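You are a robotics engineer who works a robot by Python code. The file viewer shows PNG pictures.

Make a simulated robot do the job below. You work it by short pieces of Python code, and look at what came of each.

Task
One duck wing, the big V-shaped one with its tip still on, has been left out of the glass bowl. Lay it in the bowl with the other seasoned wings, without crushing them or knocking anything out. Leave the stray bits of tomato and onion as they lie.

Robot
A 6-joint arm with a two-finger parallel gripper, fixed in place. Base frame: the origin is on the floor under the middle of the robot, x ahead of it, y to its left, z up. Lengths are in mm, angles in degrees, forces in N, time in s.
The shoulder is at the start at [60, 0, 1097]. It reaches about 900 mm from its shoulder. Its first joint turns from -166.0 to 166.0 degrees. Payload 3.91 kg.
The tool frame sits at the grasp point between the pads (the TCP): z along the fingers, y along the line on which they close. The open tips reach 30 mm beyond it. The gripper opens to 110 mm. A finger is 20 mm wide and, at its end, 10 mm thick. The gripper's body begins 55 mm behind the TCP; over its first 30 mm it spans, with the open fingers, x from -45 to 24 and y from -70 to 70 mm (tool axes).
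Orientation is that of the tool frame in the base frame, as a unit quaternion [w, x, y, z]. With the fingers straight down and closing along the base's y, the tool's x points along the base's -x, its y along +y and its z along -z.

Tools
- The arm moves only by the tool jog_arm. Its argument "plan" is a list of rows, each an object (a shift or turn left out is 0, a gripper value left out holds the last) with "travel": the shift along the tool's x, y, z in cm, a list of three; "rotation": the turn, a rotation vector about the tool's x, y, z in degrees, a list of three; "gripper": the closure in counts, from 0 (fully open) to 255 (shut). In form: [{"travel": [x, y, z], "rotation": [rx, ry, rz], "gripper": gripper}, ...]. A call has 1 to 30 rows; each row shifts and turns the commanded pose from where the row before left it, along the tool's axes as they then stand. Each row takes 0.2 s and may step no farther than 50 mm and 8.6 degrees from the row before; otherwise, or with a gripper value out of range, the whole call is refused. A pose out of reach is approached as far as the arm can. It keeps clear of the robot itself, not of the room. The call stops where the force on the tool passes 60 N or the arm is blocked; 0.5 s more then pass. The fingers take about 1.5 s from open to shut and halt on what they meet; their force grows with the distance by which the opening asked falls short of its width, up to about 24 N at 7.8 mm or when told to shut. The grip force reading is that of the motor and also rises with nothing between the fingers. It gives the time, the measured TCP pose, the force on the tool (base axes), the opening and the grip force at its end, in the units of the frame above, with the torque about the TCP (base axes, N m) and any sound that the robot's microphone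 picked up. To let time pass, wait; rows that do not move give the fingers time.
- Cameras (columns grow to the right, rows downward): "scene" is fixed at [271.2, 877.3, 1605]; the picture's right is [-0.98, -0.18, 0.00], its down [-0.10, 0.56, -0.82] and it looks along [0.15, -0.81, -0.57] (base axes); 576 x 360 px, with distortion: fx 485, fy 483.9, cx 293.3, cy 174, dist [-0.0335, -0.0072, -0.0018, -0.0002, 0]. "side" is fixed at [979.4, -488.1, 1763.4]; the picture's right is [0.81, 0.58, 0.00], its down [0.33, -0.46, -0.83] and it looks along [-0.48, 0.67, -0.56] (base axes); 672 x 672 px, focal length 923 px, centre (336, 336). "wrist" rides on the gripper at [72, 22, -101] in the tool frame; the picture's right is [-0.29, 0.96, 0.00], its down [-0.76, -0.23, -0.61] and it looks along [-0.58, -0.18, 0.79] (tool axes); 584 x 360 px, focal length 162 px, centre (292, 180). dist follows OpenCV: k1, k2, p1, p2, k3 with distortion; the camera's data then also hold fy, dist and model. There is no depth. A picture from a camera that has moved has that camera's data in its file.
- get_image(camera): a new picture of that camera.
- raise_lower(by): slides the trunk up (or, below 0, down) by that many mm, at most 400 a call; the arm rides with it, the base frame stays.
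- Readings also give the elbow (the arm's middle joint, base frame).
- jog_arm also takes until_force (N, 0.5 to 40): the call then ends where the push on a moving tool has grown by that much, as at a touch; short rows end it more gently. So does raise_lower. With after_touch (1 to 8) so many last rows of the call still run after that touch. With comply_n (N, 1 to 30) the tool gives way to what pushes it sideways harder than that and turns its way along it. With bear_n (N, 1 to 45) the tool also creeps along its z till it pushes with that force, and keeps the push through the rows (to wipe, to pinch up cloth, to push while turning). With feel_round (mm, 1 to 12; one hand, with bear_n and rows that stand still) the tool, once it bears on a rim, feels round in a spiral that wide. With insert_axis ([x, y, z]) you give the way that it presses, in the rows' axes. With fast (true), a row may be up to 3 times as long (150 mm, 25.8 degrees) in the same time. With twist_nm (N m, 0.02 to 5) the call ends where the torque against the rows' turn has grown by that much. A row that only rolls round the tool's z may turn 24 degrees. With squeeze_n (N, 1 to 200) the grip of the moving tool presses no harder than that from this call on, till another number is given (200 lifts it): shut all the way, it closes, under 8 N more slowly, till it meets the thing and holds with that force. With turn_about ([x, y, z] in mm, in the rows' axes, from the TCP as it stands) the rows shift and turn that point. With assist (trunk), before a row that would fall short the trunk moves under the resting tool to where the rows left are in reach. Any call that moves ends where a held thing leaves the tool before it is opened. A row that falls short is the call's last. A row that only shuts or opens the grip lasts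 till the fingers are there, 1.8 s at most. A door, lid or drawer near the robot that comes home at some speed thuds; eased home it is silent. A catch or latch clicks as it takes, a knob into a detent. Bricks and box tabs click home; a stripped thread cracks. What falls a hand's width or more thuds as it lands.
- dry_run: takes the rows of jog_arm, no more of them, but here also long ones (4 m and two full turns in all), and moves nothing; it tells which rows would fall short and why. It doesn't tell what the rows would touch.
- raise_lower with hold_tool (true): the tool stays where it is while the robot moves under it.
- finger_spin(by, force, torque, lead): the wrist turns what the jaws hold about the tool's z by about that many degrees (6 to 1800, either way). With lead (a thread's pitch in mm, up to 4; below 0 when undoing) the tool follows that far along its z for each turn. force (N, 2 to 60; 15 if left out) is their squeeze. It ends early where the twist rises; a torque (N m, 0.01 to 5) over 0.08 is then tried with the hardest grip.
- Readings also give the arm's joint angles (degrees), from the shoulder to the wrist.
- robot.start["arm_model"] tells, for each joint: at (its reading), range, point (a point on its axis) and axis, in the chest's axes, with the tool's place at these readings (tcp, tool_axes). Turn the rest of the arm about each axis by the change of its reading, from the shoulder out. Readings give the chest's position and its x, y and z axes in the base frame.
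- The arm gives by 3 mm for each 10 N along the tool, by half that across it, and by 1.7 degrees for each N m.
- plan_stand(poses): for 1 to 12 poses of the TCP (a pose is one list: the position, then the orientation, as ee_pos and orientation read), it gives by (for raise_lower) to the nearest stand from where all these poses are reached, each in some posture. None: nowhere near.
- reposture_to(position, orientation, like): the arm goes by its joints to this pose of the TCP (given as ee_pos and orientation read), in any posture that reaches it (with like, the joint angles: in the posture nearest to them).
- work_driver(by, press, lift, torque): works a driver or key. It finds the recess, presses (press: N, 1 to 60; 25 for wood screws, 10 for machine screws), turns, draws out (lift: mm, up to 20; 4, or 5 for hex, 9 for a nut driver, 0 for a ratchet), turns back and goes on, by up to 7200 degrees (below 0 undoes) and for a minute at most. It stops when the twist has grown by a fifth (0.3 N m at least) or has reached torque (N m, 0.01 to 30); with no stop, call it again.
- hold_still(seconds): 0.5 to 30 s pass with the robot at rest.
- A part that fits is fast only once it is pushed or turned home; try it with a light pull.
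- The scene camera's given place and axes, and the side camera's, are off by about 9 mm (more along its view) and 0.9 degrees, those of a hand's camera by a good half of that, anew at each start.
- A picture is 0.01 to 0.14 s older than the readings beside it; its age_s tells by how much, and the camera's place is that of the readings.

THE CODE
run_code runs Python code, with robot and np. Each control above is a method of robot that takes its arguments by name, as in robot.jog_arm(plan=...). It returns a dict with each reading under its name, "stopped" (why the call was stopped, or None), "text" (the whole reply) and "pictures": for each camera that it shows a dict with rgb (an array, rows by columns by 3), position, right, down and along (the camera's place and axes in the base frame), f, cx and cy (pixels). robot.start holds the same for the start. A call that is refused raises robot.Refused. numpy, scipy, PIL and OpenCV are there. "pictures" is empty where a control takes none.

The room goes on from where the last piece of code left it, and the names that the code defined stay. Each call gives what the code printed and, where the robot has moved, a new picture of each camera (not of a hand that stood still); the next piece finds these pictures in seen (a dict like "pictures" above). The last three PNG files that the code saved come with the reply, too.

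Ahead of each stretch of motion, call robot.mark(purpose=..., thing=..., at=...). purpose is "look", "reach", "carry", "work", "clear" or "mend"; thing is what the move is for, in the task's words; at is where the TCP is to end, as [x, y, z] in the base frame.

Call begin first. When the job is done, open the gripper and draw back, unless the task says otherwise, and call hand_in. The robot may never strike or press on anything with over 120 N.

Request:
begin()

```text
The code runs in /workdir/runs/start0.
time: 0.0
ee_pos: [133.7, 298.3, 1275.6]
orientation: [0.0, -0.001, 1.0, 0.0]
wrist_force: [-0.6, 0.1, 0.0]
wrist_torque: [0.04, -0.01, 0.0]
width: 110.0
grasp_force: 0.0
joint angles: [-75.9, -0.2, 0.0, 81.5, 0.0, 98.7, 75.8]
elbow: [52.4, -27.0, 1459.7]
trunk travel left (down, up): [-537.0, 53.0]
chest position: [0.7, 1.1, 1096.1]
chest axes: [[1.0, 0.0004, 0.0002], [-0.0004, 1.0, -0.0009], [-0.0002, 0.0009, 1.0]]
at 0 s; pictures: scene, wrist, side
```

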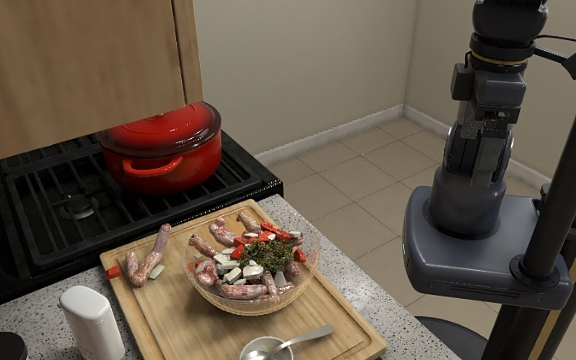

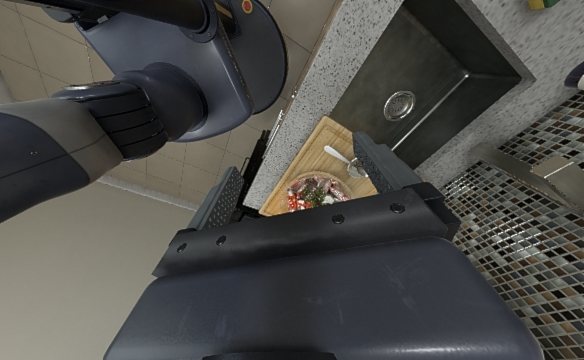

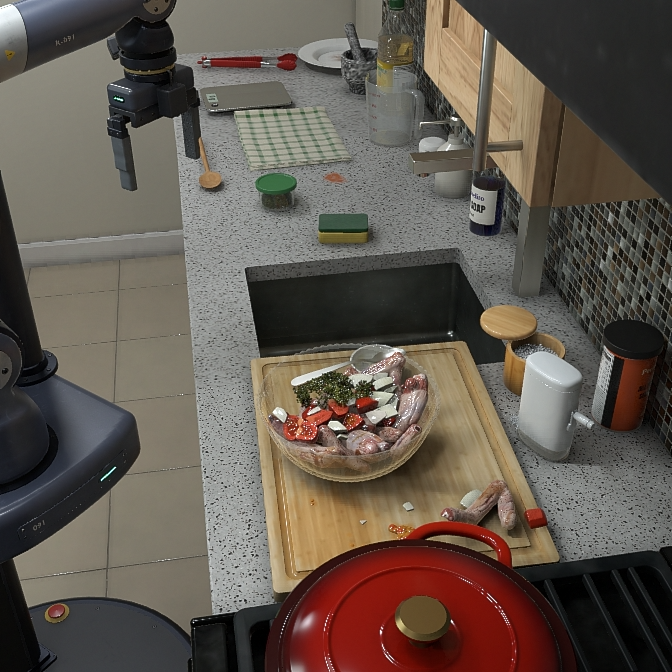

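```python
from PIL import Image
import cv2
print(robot.start.keys())
P=robot.start['pictures']
for k,v in P.items():
    print(k,{a:b for a,b in v.items() if a!='rgb'})
print(robot.start['arm_model'])
def crop(p,box,s,name):
    im=Image.fromarray(p['rgb']).crop(box)
    im=im.resize((im.width*s,im.height*s),Image.BICUBIC)
    im.save(name)
crop(P['scene'],(90,190,340,330),5,'a.png')
crop(P['side'],(380,440,580,570),6,'b.png')
crop(P['side'],(240,320,460,500),5,'c.png')
```

```text
dict_keys(['stopped', 'text', 'time', 'ee_pos', 'orientation', 'wrist_force', 'wrist_torque', 'width', 'grasp_force', 'joint angles', 'elbow', 'trunk travel left (down, up)', 'chest position', 'chest axes', 'pictures', 'arm_model'])
scene {'position': array([ 271.2,  877.3, 1605. ]), 'right': array([-0.9839, -0.1785,  0.    ]), 'down': array([-0.1009,  0.5564, -0.8248]), 'along': array([ 0.1472, -0.8115, -0.5654]), 'f': 485.0, 'cx': 293.3, 'cy': 174.0, 'fy': 483.9, 'dist': array([-0.0335, -0.0072, -0.0018, -0.0002,  0.    ]), 'model': 'radial', 'age_s': 0.025}
wrist {'position': array([  62.9,  319.4, 1377. ]), 'right': array([ 0.288 ,  0.9576, -0.0015]), 'down': array([ 0.7609, -0.228 ,  0.6075]), 'along': array([ 0.5814, -0.1761, -0.7943]), 'f': 161.6, 'cx': 292.0, 'cy': 180.0, 'age_s': 0.043}
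side {'position': array([ 979.4, -488.1, 1763.4]), 'right': array([0.8138, 0.5812, 0.    ]), 'down': array([ 0.3283, -0.4596, -0.8252]), 'along': array([-0.4796,  0.6715, -0.5648]), 'f': 923.2, 'cx': 336.0, 'cy': 336.0, 'age_s': 0.021}
{'at': [-75.92, -0.23, 0.0, 81.51, 0.0, 98.69, 75.84], 'range': [[-164.0, 164.0], [-84.0, 118.0], [0.0, 0.0], [2.0, 152.0], [-164.0, 164.0], [-115.0, 115.0], [-172.0, 172.0]], 'point': [[60.2, -0.8, -165.5], [60.2, -0.9, 0.1], [60.1, -1.5, 109.3], [52.6, -31.8, 364.0], [79.6, 75.8, 350.7], [134.5, 294.8, 385.5], [134.5, 294.9, 315.5]], 'axis': [[-0.0002, 0.0009, -1.0], [-0.97, 0.2432, 0.0004], [0.0, 0.0, 0.0], [-0.97, 0.2432, 0.0004], [0.2404, 0.9586, 0.1523], [-0.97, 0.2432, 0.0004], [-0.0001, 0.0013, -1.0]], 'slides': [False, False, False, False, False, False, False], 'tcp': [134.5, 295.1, 180.5], 'tool_axes': [[-1.0, -0.0015, 0.0001], [-0.0015, 1.0, 0.0013], [-0.0001, 0.0013, -1.0]]}
at 0 s; pictures: a.png, b.png, c.png
```

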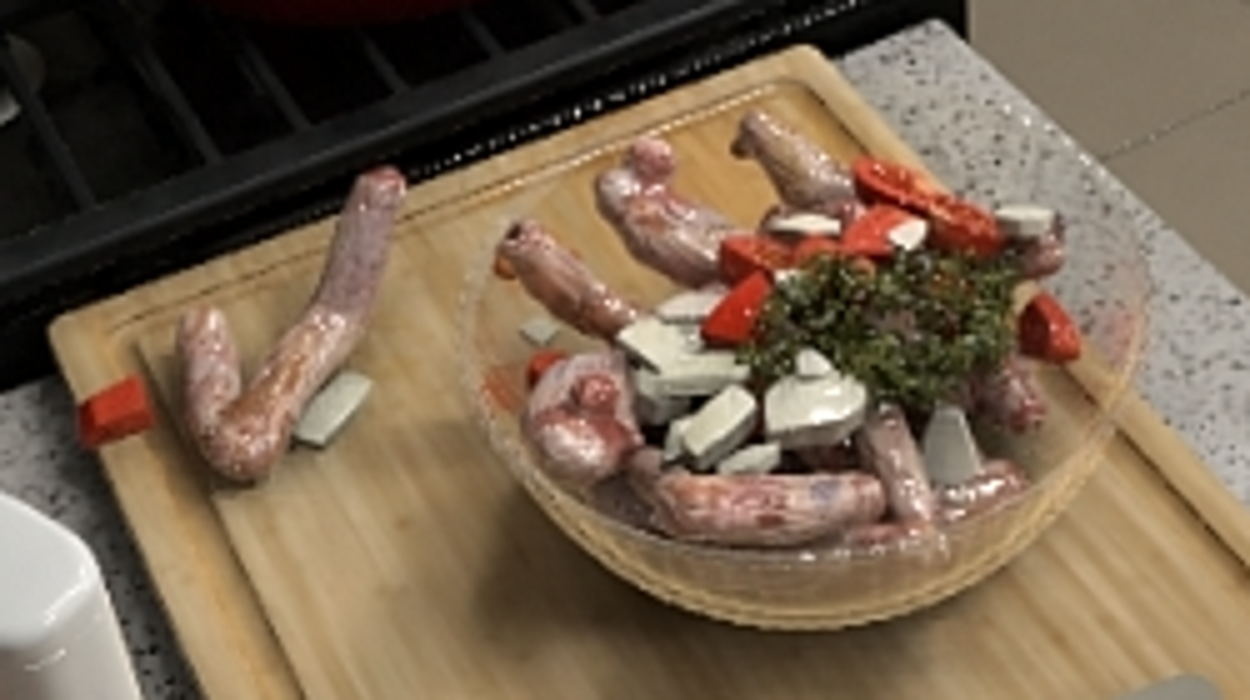

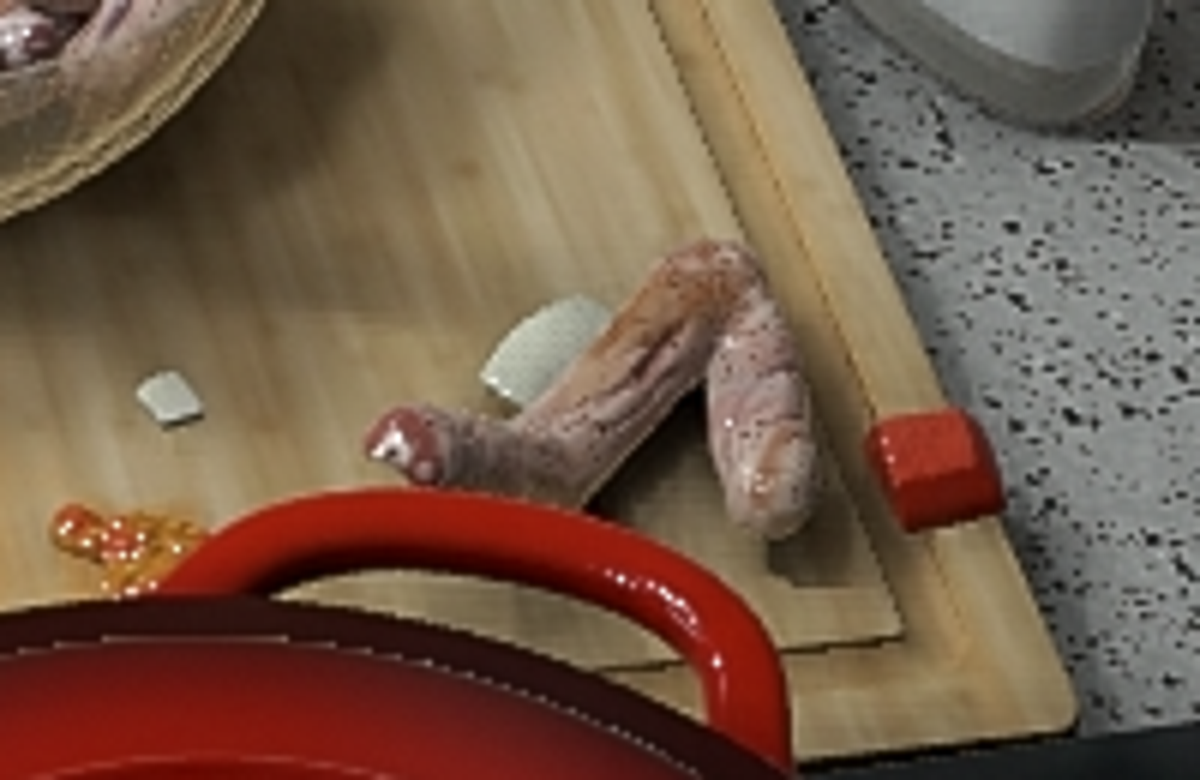

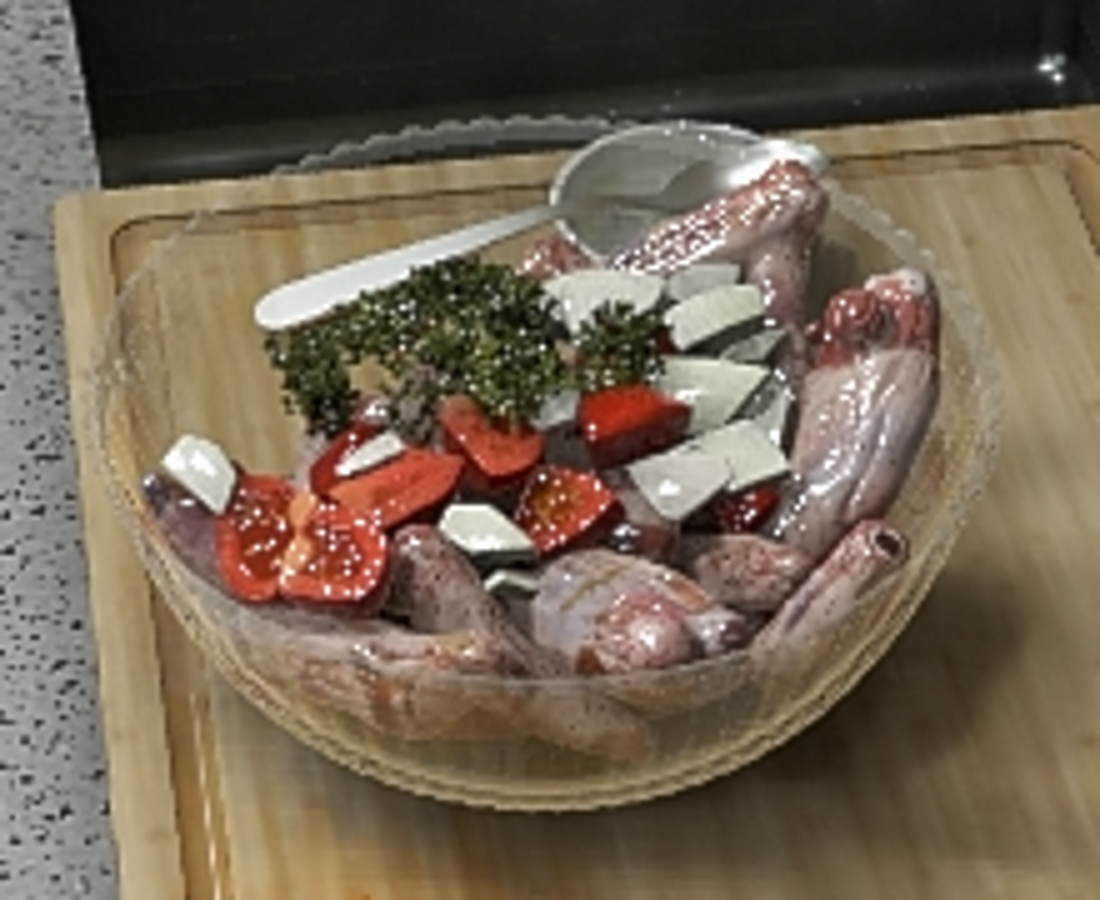

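```python
def ray(p,u,v):
    if 'dist' in p:
        K=np.array([[p['f'],0,p['cx']],[0,p['fy'],p['cy']],[0,0,1]])
        x,y=cv2.undistortPoints(np.array([[[u,v]]],float),K,np.array(p['dist']))[0,0]
    else:
        x=(u-p['cx'])/p['f'];y=(v-p['cy'])/p['f']
    d=np.array(p['right'])*x+np.array(p['down'])*y+np.array(p['along'])
    return np.array(p['position'],float),d/np.linalg.norm(d)
def proj(p,X):
    d=np.array(X,float)-p['position']
    x=d@p['right']/(d@p['along']);y=d@p['down']/(d@p['along'])
    if 'dist' in p:
        k1,k2,p1,p2,k3=p['dist'];r=x*x+y*y;c=1+k1*r+k2*r*r+k3*r**3
        x,y=x*c+2*p1*x*y+p2*(r+2*x*x),y*c+p1*(r+2*y*y)+2*p2*x*y
    return np.array([p['cx']+p['f']*x,p['cy']+p.get('fy',p['f'])*y])
def tri(*rs):
    A=np.zeros((3,3));b=np.zeros(3)
    for o,d in rs:
        M=np.eye(3)-np.outer(d,d);A+=M;b+=M@o
    X=np.linalg.solve(A,b)
    return X,[round(float(np.linalg.norm(np.cross(X-o,d))),1) for o,d in rs]
def onz(r,z):
    o,d=r;return o+d*(z-o[2])/d[2]
np.set_printoptions(precision=1,suppress=True)
S=P['scene'];D=P['side']
a=lambda x,y:(90+x/5,190+y/5)
b=lambda x,y:(380+x/6,440+y/6)
c=lambda x,y:(240+x/5,320+y/5)
pairs={'tomato':(a(115,405),b(930,455)),'wing end long':(a(383,185),b(400,440)),'elbow':(a(242,455),b(715,270)),'short end':(a(203,320),b(770,500)),
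'onion small':(a(540,328),b(170,397)),'onion':(a(335,405),b(550,350)),'corner':(a(50,325),b(1075,720)),'bend':(a(330,325),b(550,465)),
'corner2':(a(808,45),(273,590)),'corner3':((387,344),(251,359)),'bone':(a(518,230),c(885,545)),'onion L':(a(1025,218),c(200,470)),'knob':(a(650,160),c(650,640)),'spoon':((333,329),c(262,315)),'potknob':((160,112),(422,615)),'handle':((152,173),(458,529))}
for k,(s,d) in pairs.items():
    print(k,*tri(ray(S,*s),ray(D,*d)))
crop(S,(0,0,576,360),2,'a.png');crop(D,(0,0,672,672),2,'b.png');crop(P['wrist'],(0,0,584,360),2,'c.png')
```

```text
tomato [712.1 308.9 948. ] [3.4, 3.4]
wing end long [639.5 213.8 987.3] [2.8, 2.8]
elbow [652.9 327.1 952.2] [2.6, 2.6]
short end [694.4 269.4 957.5] [2.8, 2.8]
onion small [574.1 236.1 943.1] [1.5, 1.5]
onion [633.4 291.8 945.9] [2.5, 2.5]
corner [763.2 267.4 940.5] [3.0, 3.0]
bend [650.5 257.3 951.1] [1.4, 1.4]
corner2 [518.1  37.6 940.2] [1.1, 1.1]
corner3 [207.9 369.7 935.5] [1.0, 1.0]
bone [ 557.4  276.1 1031.8] [1.7, 1.7]
onion L [ 387.4  217.9 1013.6] [0.3, 0.3]
knob [ 526.   221.4 1023.9] [2.4, 2.4]
spoon [297.7 357.  937.2] [0.7, 0.7]
potknob [ 735.   -18.3 1111.2] [0.5, 0.5]
handle [ 691.1  137.7 1057.4] [2.6, 2.6]
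at 0 s; pictures: a.png, b.png, c.png
```

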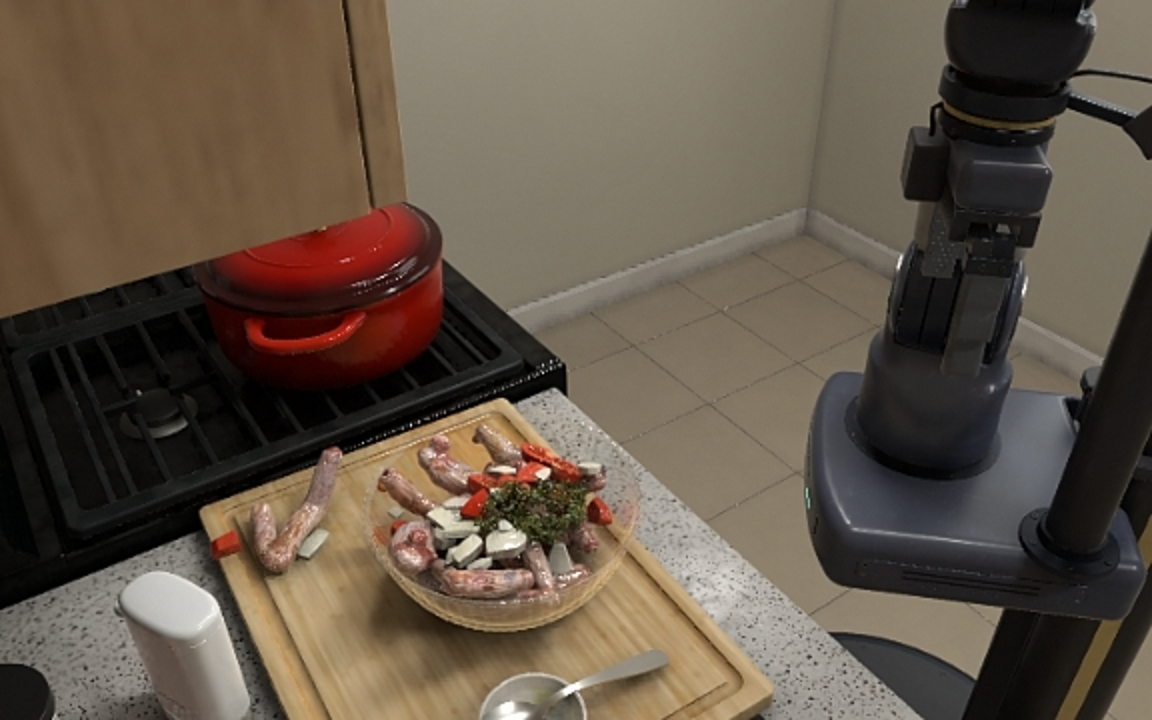

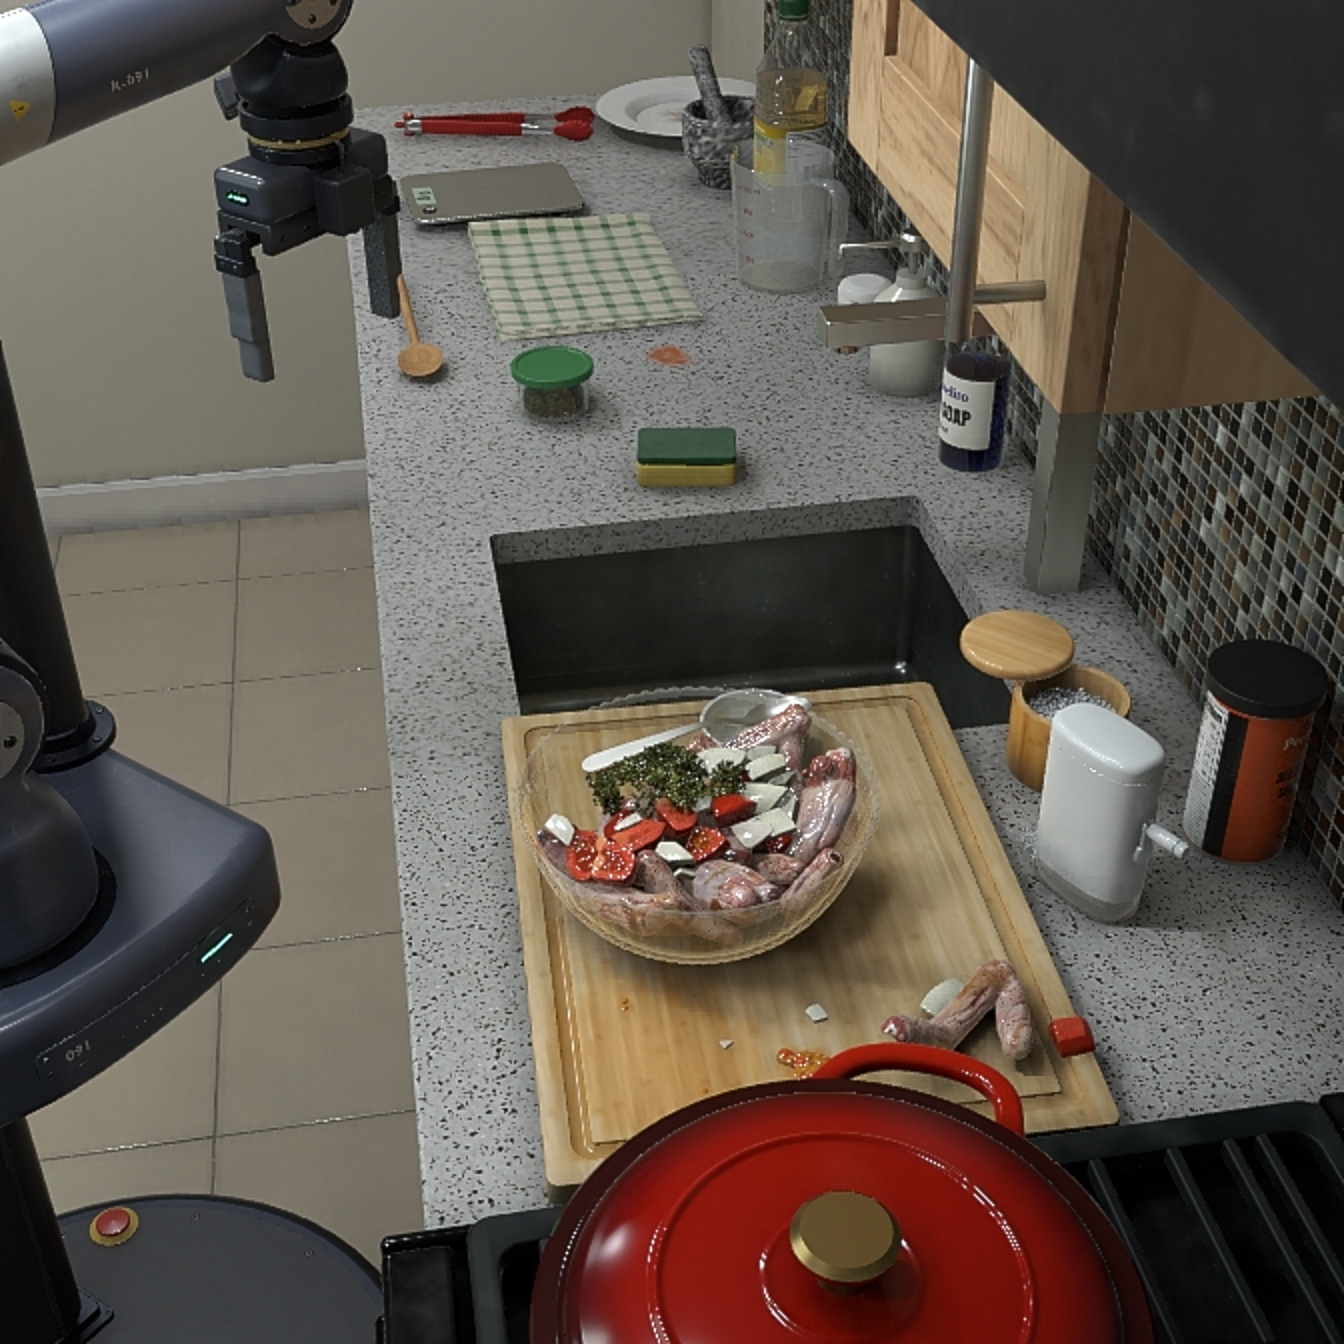

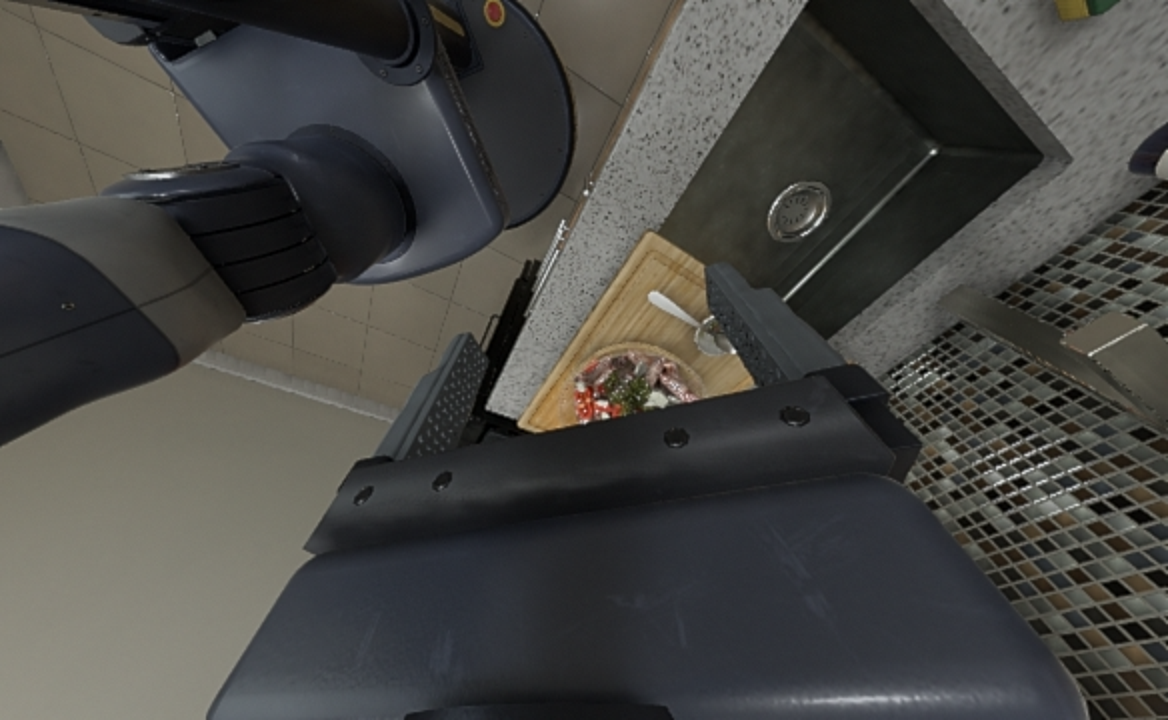

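```python
for s in(-1,1):
    X=[133.7,298.3+s*60,1245.6]
    print(s,proj(S,X)*2,proj(D,X)*2,proj(P['wrist'],X)*2)
W=P['wrist']
print('corner3 wrist',onz(ray(W,325,115.5),938), tri(ray(W,325,115.5),ray(S,387,344),ray(D,251,359)))
print('corner2 wrist',onz(ray(W,259,212),938))
print('spoon wrist',onz(ray(W,326,148),938))
# cabinet
print('cab',tri(ray(S,203,101),ray(D,529,207)))
print('cab',tri(ray(S,185,105),ray(D,551,207)))
print('mill top',tri(ray(S,85,302),ray(D,553,369)))
def ortho(p,z,x0,x1,y0,y1,s):
    xs=np.arange(x0,x1,1/s);ys=np.arange(y1,y0,-1/s)
    XX,YY=np.meshgrid(xs,ys)
    X=np.stack([XX,YY,np.full_like(XX,z)],-1)
    uv=proj(p,X).astype(np.float32)
    im=cv2.remap(p['rgb'],uv[0]-.5,uv[1]-.5,cv2.INTER_CUBIC)
    g=20 if s>=3 else 50
    for x in range(int(np.ceil(x0/g)*g),x1,g):
        cv2.putText(im,str(x),(int((x-x0)*s),12),0,.4,(255,255,0))
        for y in range(int(np.ceil(y0/g)*g),y1,g):
            cv2.circle(im,(int((x-x0)*s),int((y1-y)*s)),1,(0,255,255),-1)
    for y in range(int(np.ceil(y0/g)*g),y1,g):
        cv2.putText(im,str(y),(0,int((y1-y)*s)),0,.4,(255,255,0))
    return im
Image.fromarray(np.hstack([ortho(p,950,570,750,170,370,4) for p in(S,D)])).save('a.png')
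Image.fromarray(np.hstack([ortho(p,1030,300,620,130,450,2.4) for p in(S,D)])).save('b.png')
```

```text
-1 [929.8 285.6] [257.8 385.2] [468.6 344.9]
1 [950.6 382.1] [385.8 323. ] [718.8 278.8]
corner3 wrist [205.3 366.2 938. ] (array([207.4, 368.3, 934.7]), [2.0, 1.7, 1.6])
corner2 wrist [501.6  47.8 938. ]
spoon wrist [298.6 353.2 938. ]
cab (array([ 561.2,  340.2, 1316.2]), [69.2, 69.2])
cab (array([ 584.4,  346.1, 1315.5]), [68.5, 68.5])
mill top (array([ 651.5,  463.9, 1051.5]), [4.7, 4.7])
at 0 s; pictures: a.png, b.png
```

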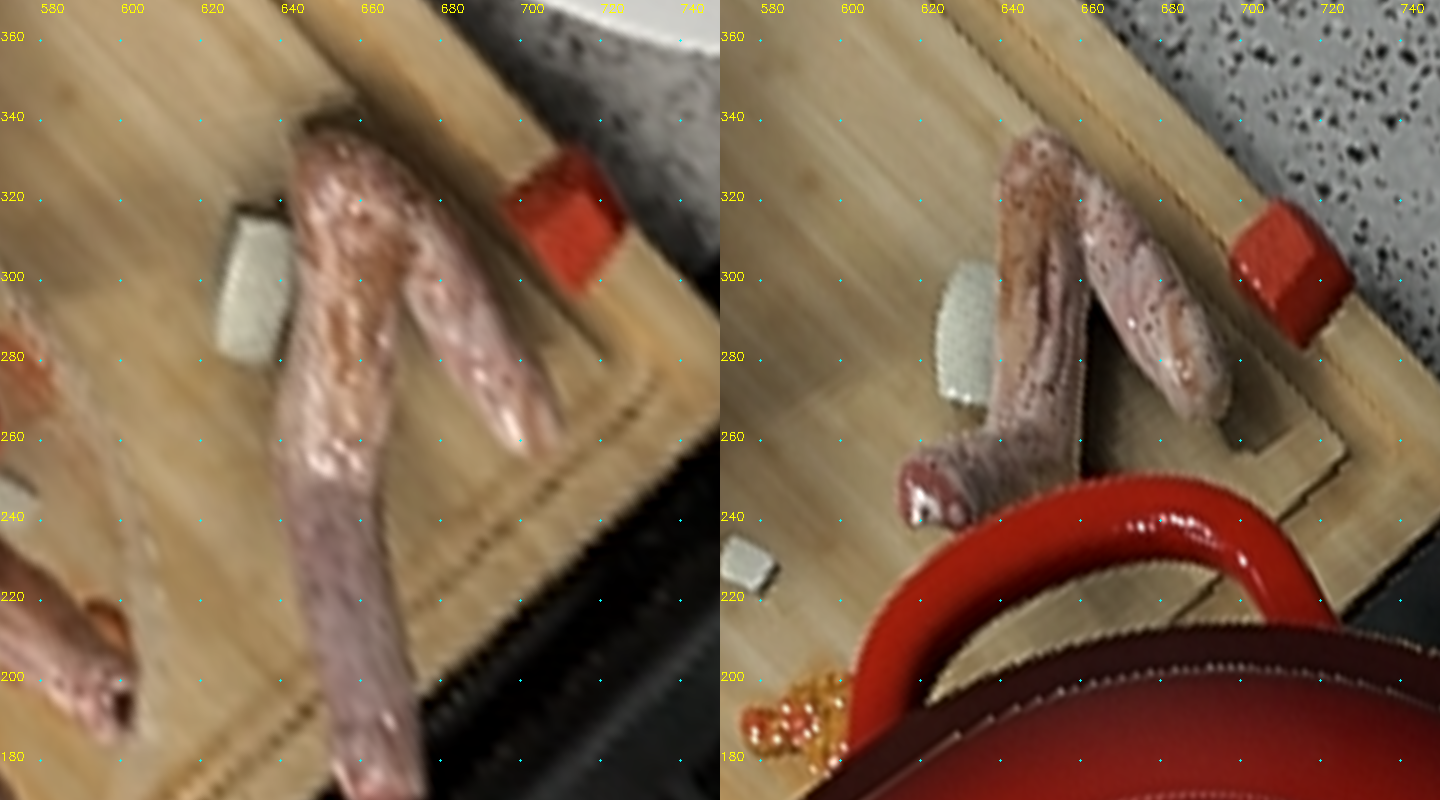

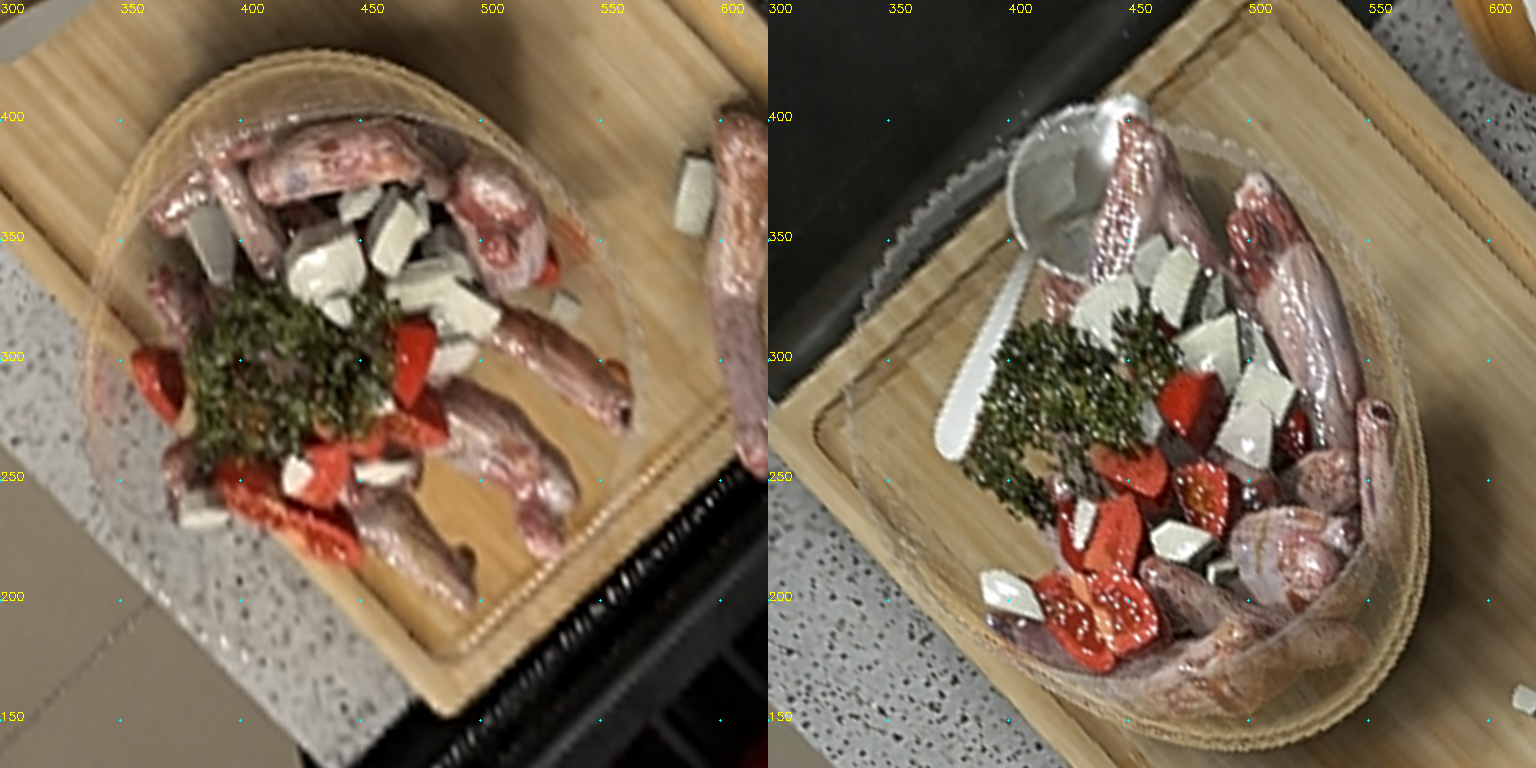

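```python
X,e=tri(ray(S,203,101),ray(D,425,70));print('cab far corner',X,e)
Y=onz(ray(D,529,207),X[2]);print('cab near corner',Y)
print('side bottom',onz(ray(D,657,198),X[2]))
# counter edge
e1=onz(ray(D,211,612),920);e2=onz(ray(D,180,200),920);t=(e2-e1)/np.linalg.norm(e2-e1);n=np.array([t[1],-t[0],0]);print(e1,e2,t*100,n*100)
for k,v in dict(far=X,near=Y,edge=e1,wing=[652,285,950],hand=[691,138,1057],mill=[651,464,1051]).items(): print(k,np.dot(v,n),np.dot(v,t))
# hood edge rays
for uv in[(457,0),(560,100),(672,212)]:
    o,d=ray(D,*uv); s=(Y@t-o@t)/(d@t); Z=o+s*d; print('hood',Z,Z@n)
crop(D,(90,0,230,210),5,'a.png');crop(S,(430,0,576,210),5,'b.png')
```

```text
cab far corner [ 430.5  471.  1398.6] [3.5, 3.5]
cab near corner [ 691.   207.5 1398.6]
side bottom [ 776.4  290.5 1398.6]
[468.4 -14.8 920. ] [-286.9  731.6  920. ] [-71.1  70.3   0. ] [70.3 71.1  0. ]
far 637.6011018566105 24.8721887761884
near 633.3435512496415 -345.6612058999414
edge 318.736430768258 -343.59627033810216
wing 661.0051270652823 -263.4411167479556
hand 583.8573242856102 -394.5068122074038
mill 787.6243169321127 -136.91214473969362
hood [ 635.3  151.2 1578.6] 554.1065256957485
hood [ 701.4  218.1 1494.7] 648.1433636924597
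hood [ 788.2  305.9 1381.9] 771.5774949920151
at 0 s; pictures: a.png, b.png
```

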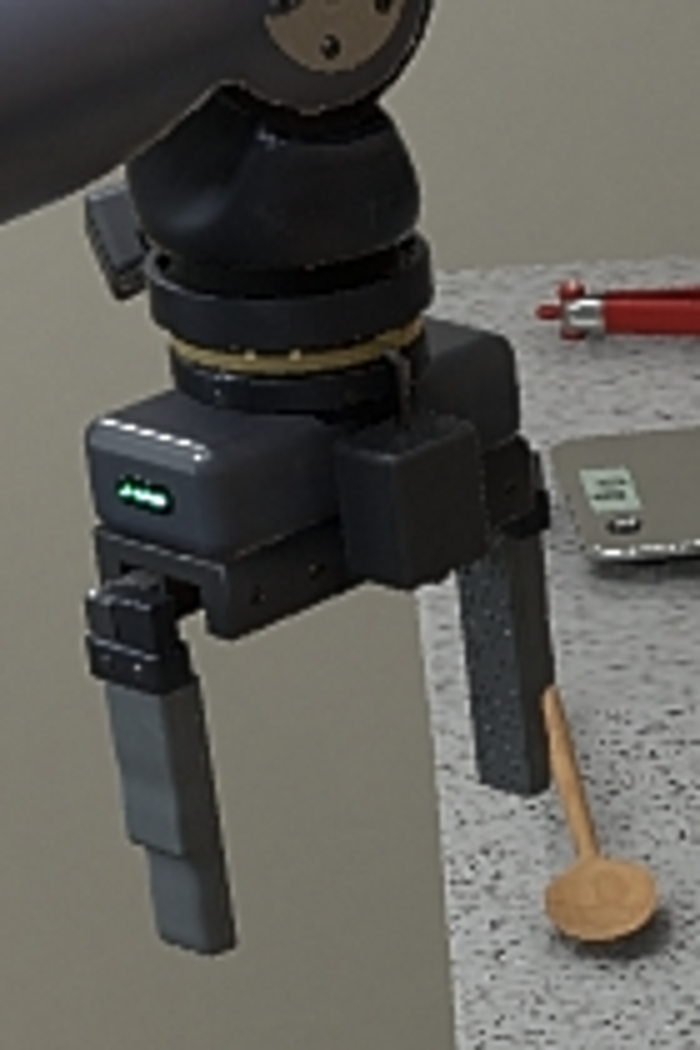

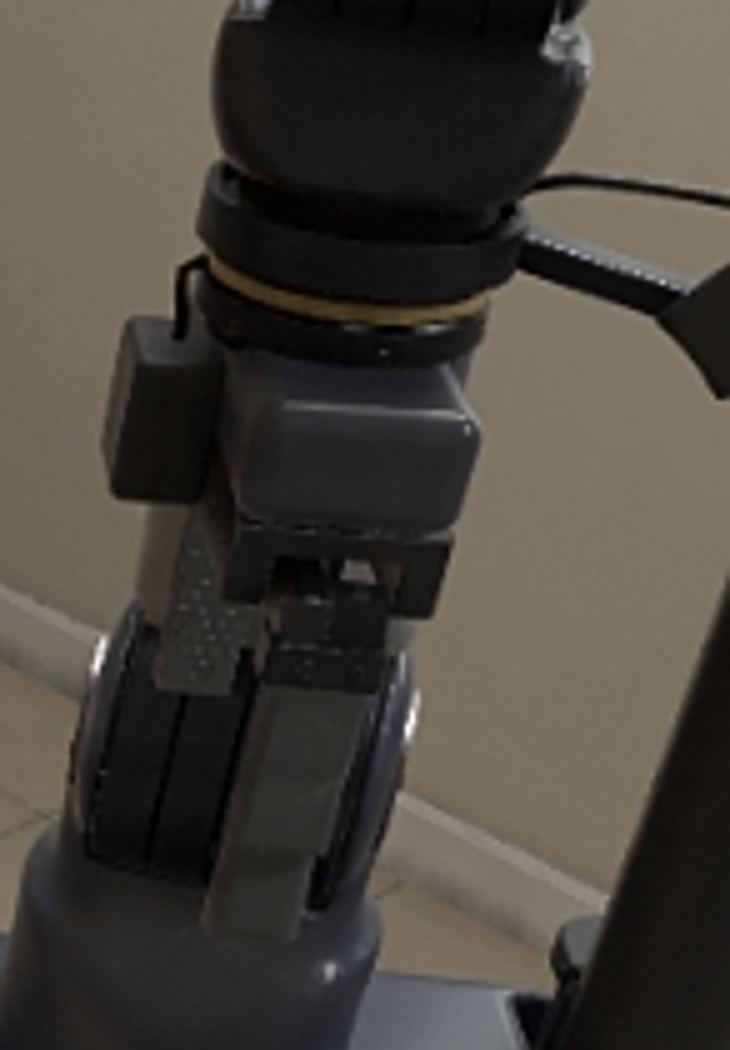

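```python
from scipy.spatial.transform import Rotation as Ro, Slerp
def Rq(q): return Ro.from_quat([q[1],q[2],q[3],q[0]])
def Rdown(az):  # tool x at azimuth az, fingers down
    x=np.array([np.cos(np.radians(az)),np.sin(np.radians(az)),0]);z=np.array([0,0,-1.]);return Ro.from_matrix(np.stack([x,np.cross(z,x),z],1))
def cnt(w): return int(round(255*(1-w/110)))
def bez(pts,s):
    pts=[np.array(p,float) for p in pts]
    while len(pts)>1: pts=[p*(1-s)+q*s for p,q in zip(pts[:-1],pts[1:])]
    return pts[0]
def rows(st,ctrl,R1,n,g0=None,g1=None,ease=.6):
    p0=np.array(st['ee_pos'],float);R0=Rq(st['orientation'])
    sl=Slerp([0,1],Ro.concatenate([R0,R1]));out=[];p,R=p0,R0
    for i in range(1,n+1):
        u=i/n;s=(1-ease)*u+ease*(3*u*u-2*u**3)
        q=bez([p0]+list(ctrl),s);Q=sl(s)
        r={'travel':(R.inv().apply(q-p)/10).tolist(),'rotation':(R.inv()*Q).as_rotvec(degrees=True).tolist()}
        if g1 is not None: r['gripper']=int(round(g0+(g1-g0)*u))
        out.append(r);p,R=q,Q
    return out
st=robot.start
pl=rows(st,[[290,285,1230],[440,275,1165]],Rdown(90),15,0,cnt(44))
R9=Rdown(90);q9=R9.as_quat()[[3,0,1,2]]
pl2=rows({'ee_pos':[440,275,1165],'orientation':q9},[[560,266,1115],[650,258,1100],[650,258,968]],R9,12)
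print(robot.dry_run(plan=pl+pl2)['text'])
```

```text
every row is in reach
at 0 s; pictures: scene, wrist, side
```

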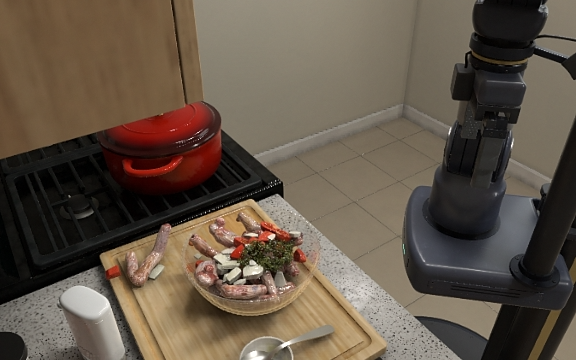

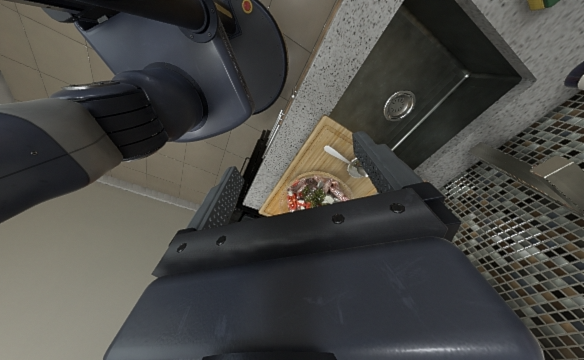

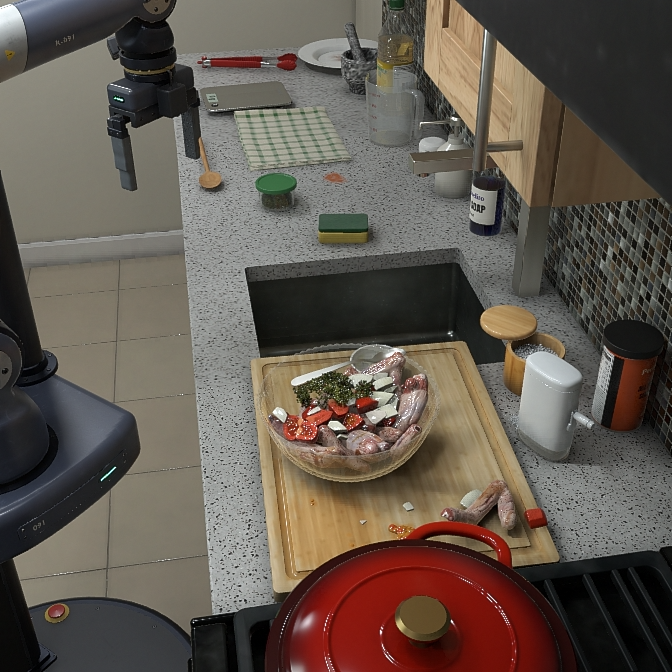

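```python
robot.mark(purpose='reach',thing='the big V-shaped duck wing',at=[650,258,968])
pl=rows(st,[[290,285,1190],[450,272,1135]],R9,15,0,cnt(44))
r1=robot.jog_arm(plan=pl);print(r1['text'])
```

```text
time: 4.0
ee_pos: [449.7, 271.2, 1136.7]
orientation: [0.001, 0.706, 0.708, 0.0]
wrist_force: [0.5, -0.9, -0.8]
wrist_torque: [0.02, 0.01, 0.03]
width: 43.5
grasp_force: 0.1
joint angles: [-34.7, 28.6, 0.0, 71.5, -0.1, 79.8, 124.7]
elbow: [182.5, 86.4, 1431.7]
joints allow a turn about the tool's z of: [40.0, -290.0]
trunk travel left (down, up): [-537.0, 53.0]
chest position: [0.1, 0.4, 1096.2]
chest axes: [[1.0, 0.0, -0.0006], [0.0, 1.0, -0.001], [0.0006, 0.001, 1.0]]
at 4 s; pictures: scene, wrist, side
```

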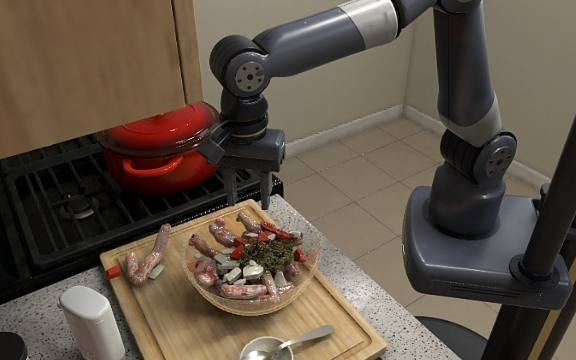

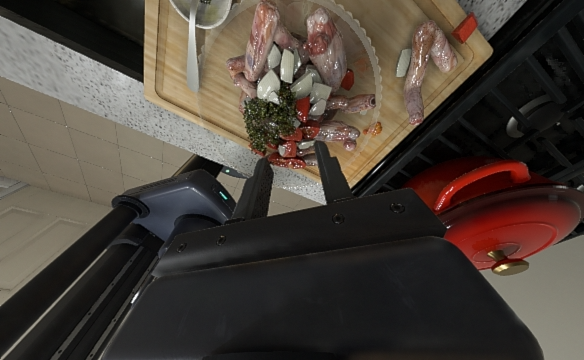

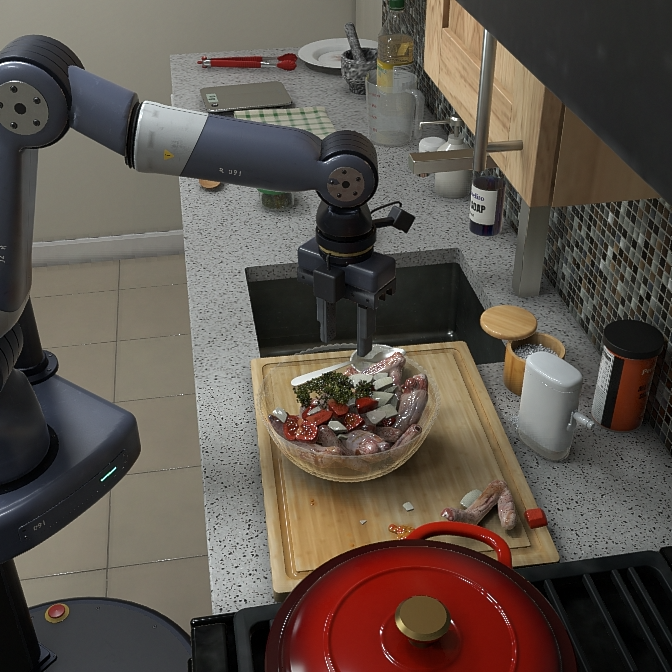

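```python
P1=dict(seen);W1=P1['wrist']
def tips(st):
    R=Rq(st['orientation']);p=np.array(st['ee_pos']);w=st['width']/2
    return [[p+R.apply([x,s*y,30]) for x,y in[(-10,w),(10,w),(10,w+10),(-10,w+10)]] for s in(-1,1)]
def over(p,box,s,polys):
    im=np.array(Image.fromarray(p['rgb']).crop(box).resize(((box[2]-box[0])*s,(box[3]-box[1])*s),Image.BICUBIC))
    im=(255*(im/255.)**.7).astype(np.uint8)
    for po in polys:
        uv=np.array([(proj(p,X)-box[:2])*s for X in po]).astype(np.int32)
        cv2.polylines(im,[uv],True,(0,255,0),1)
    return im
Image.fromarray(np.hstack([over(P1['scene'],(210,160,290,230),8,tips(r1)),over(P1['side'],(305,300,385,370),8,tips(r1))])).save('a.png')
Image.fromarray(over(W1,(180,0,500,220),4,tips(r1))).save('b.png')
Image.fromarray(np.hstack([ortho(W1,950,570,750,170,370,4),ortho(W1,1020,300,620,130,450,2.5)])).save('c.png')
```

```text
at 4 s; pictures: a.png, b.png, c.png
```

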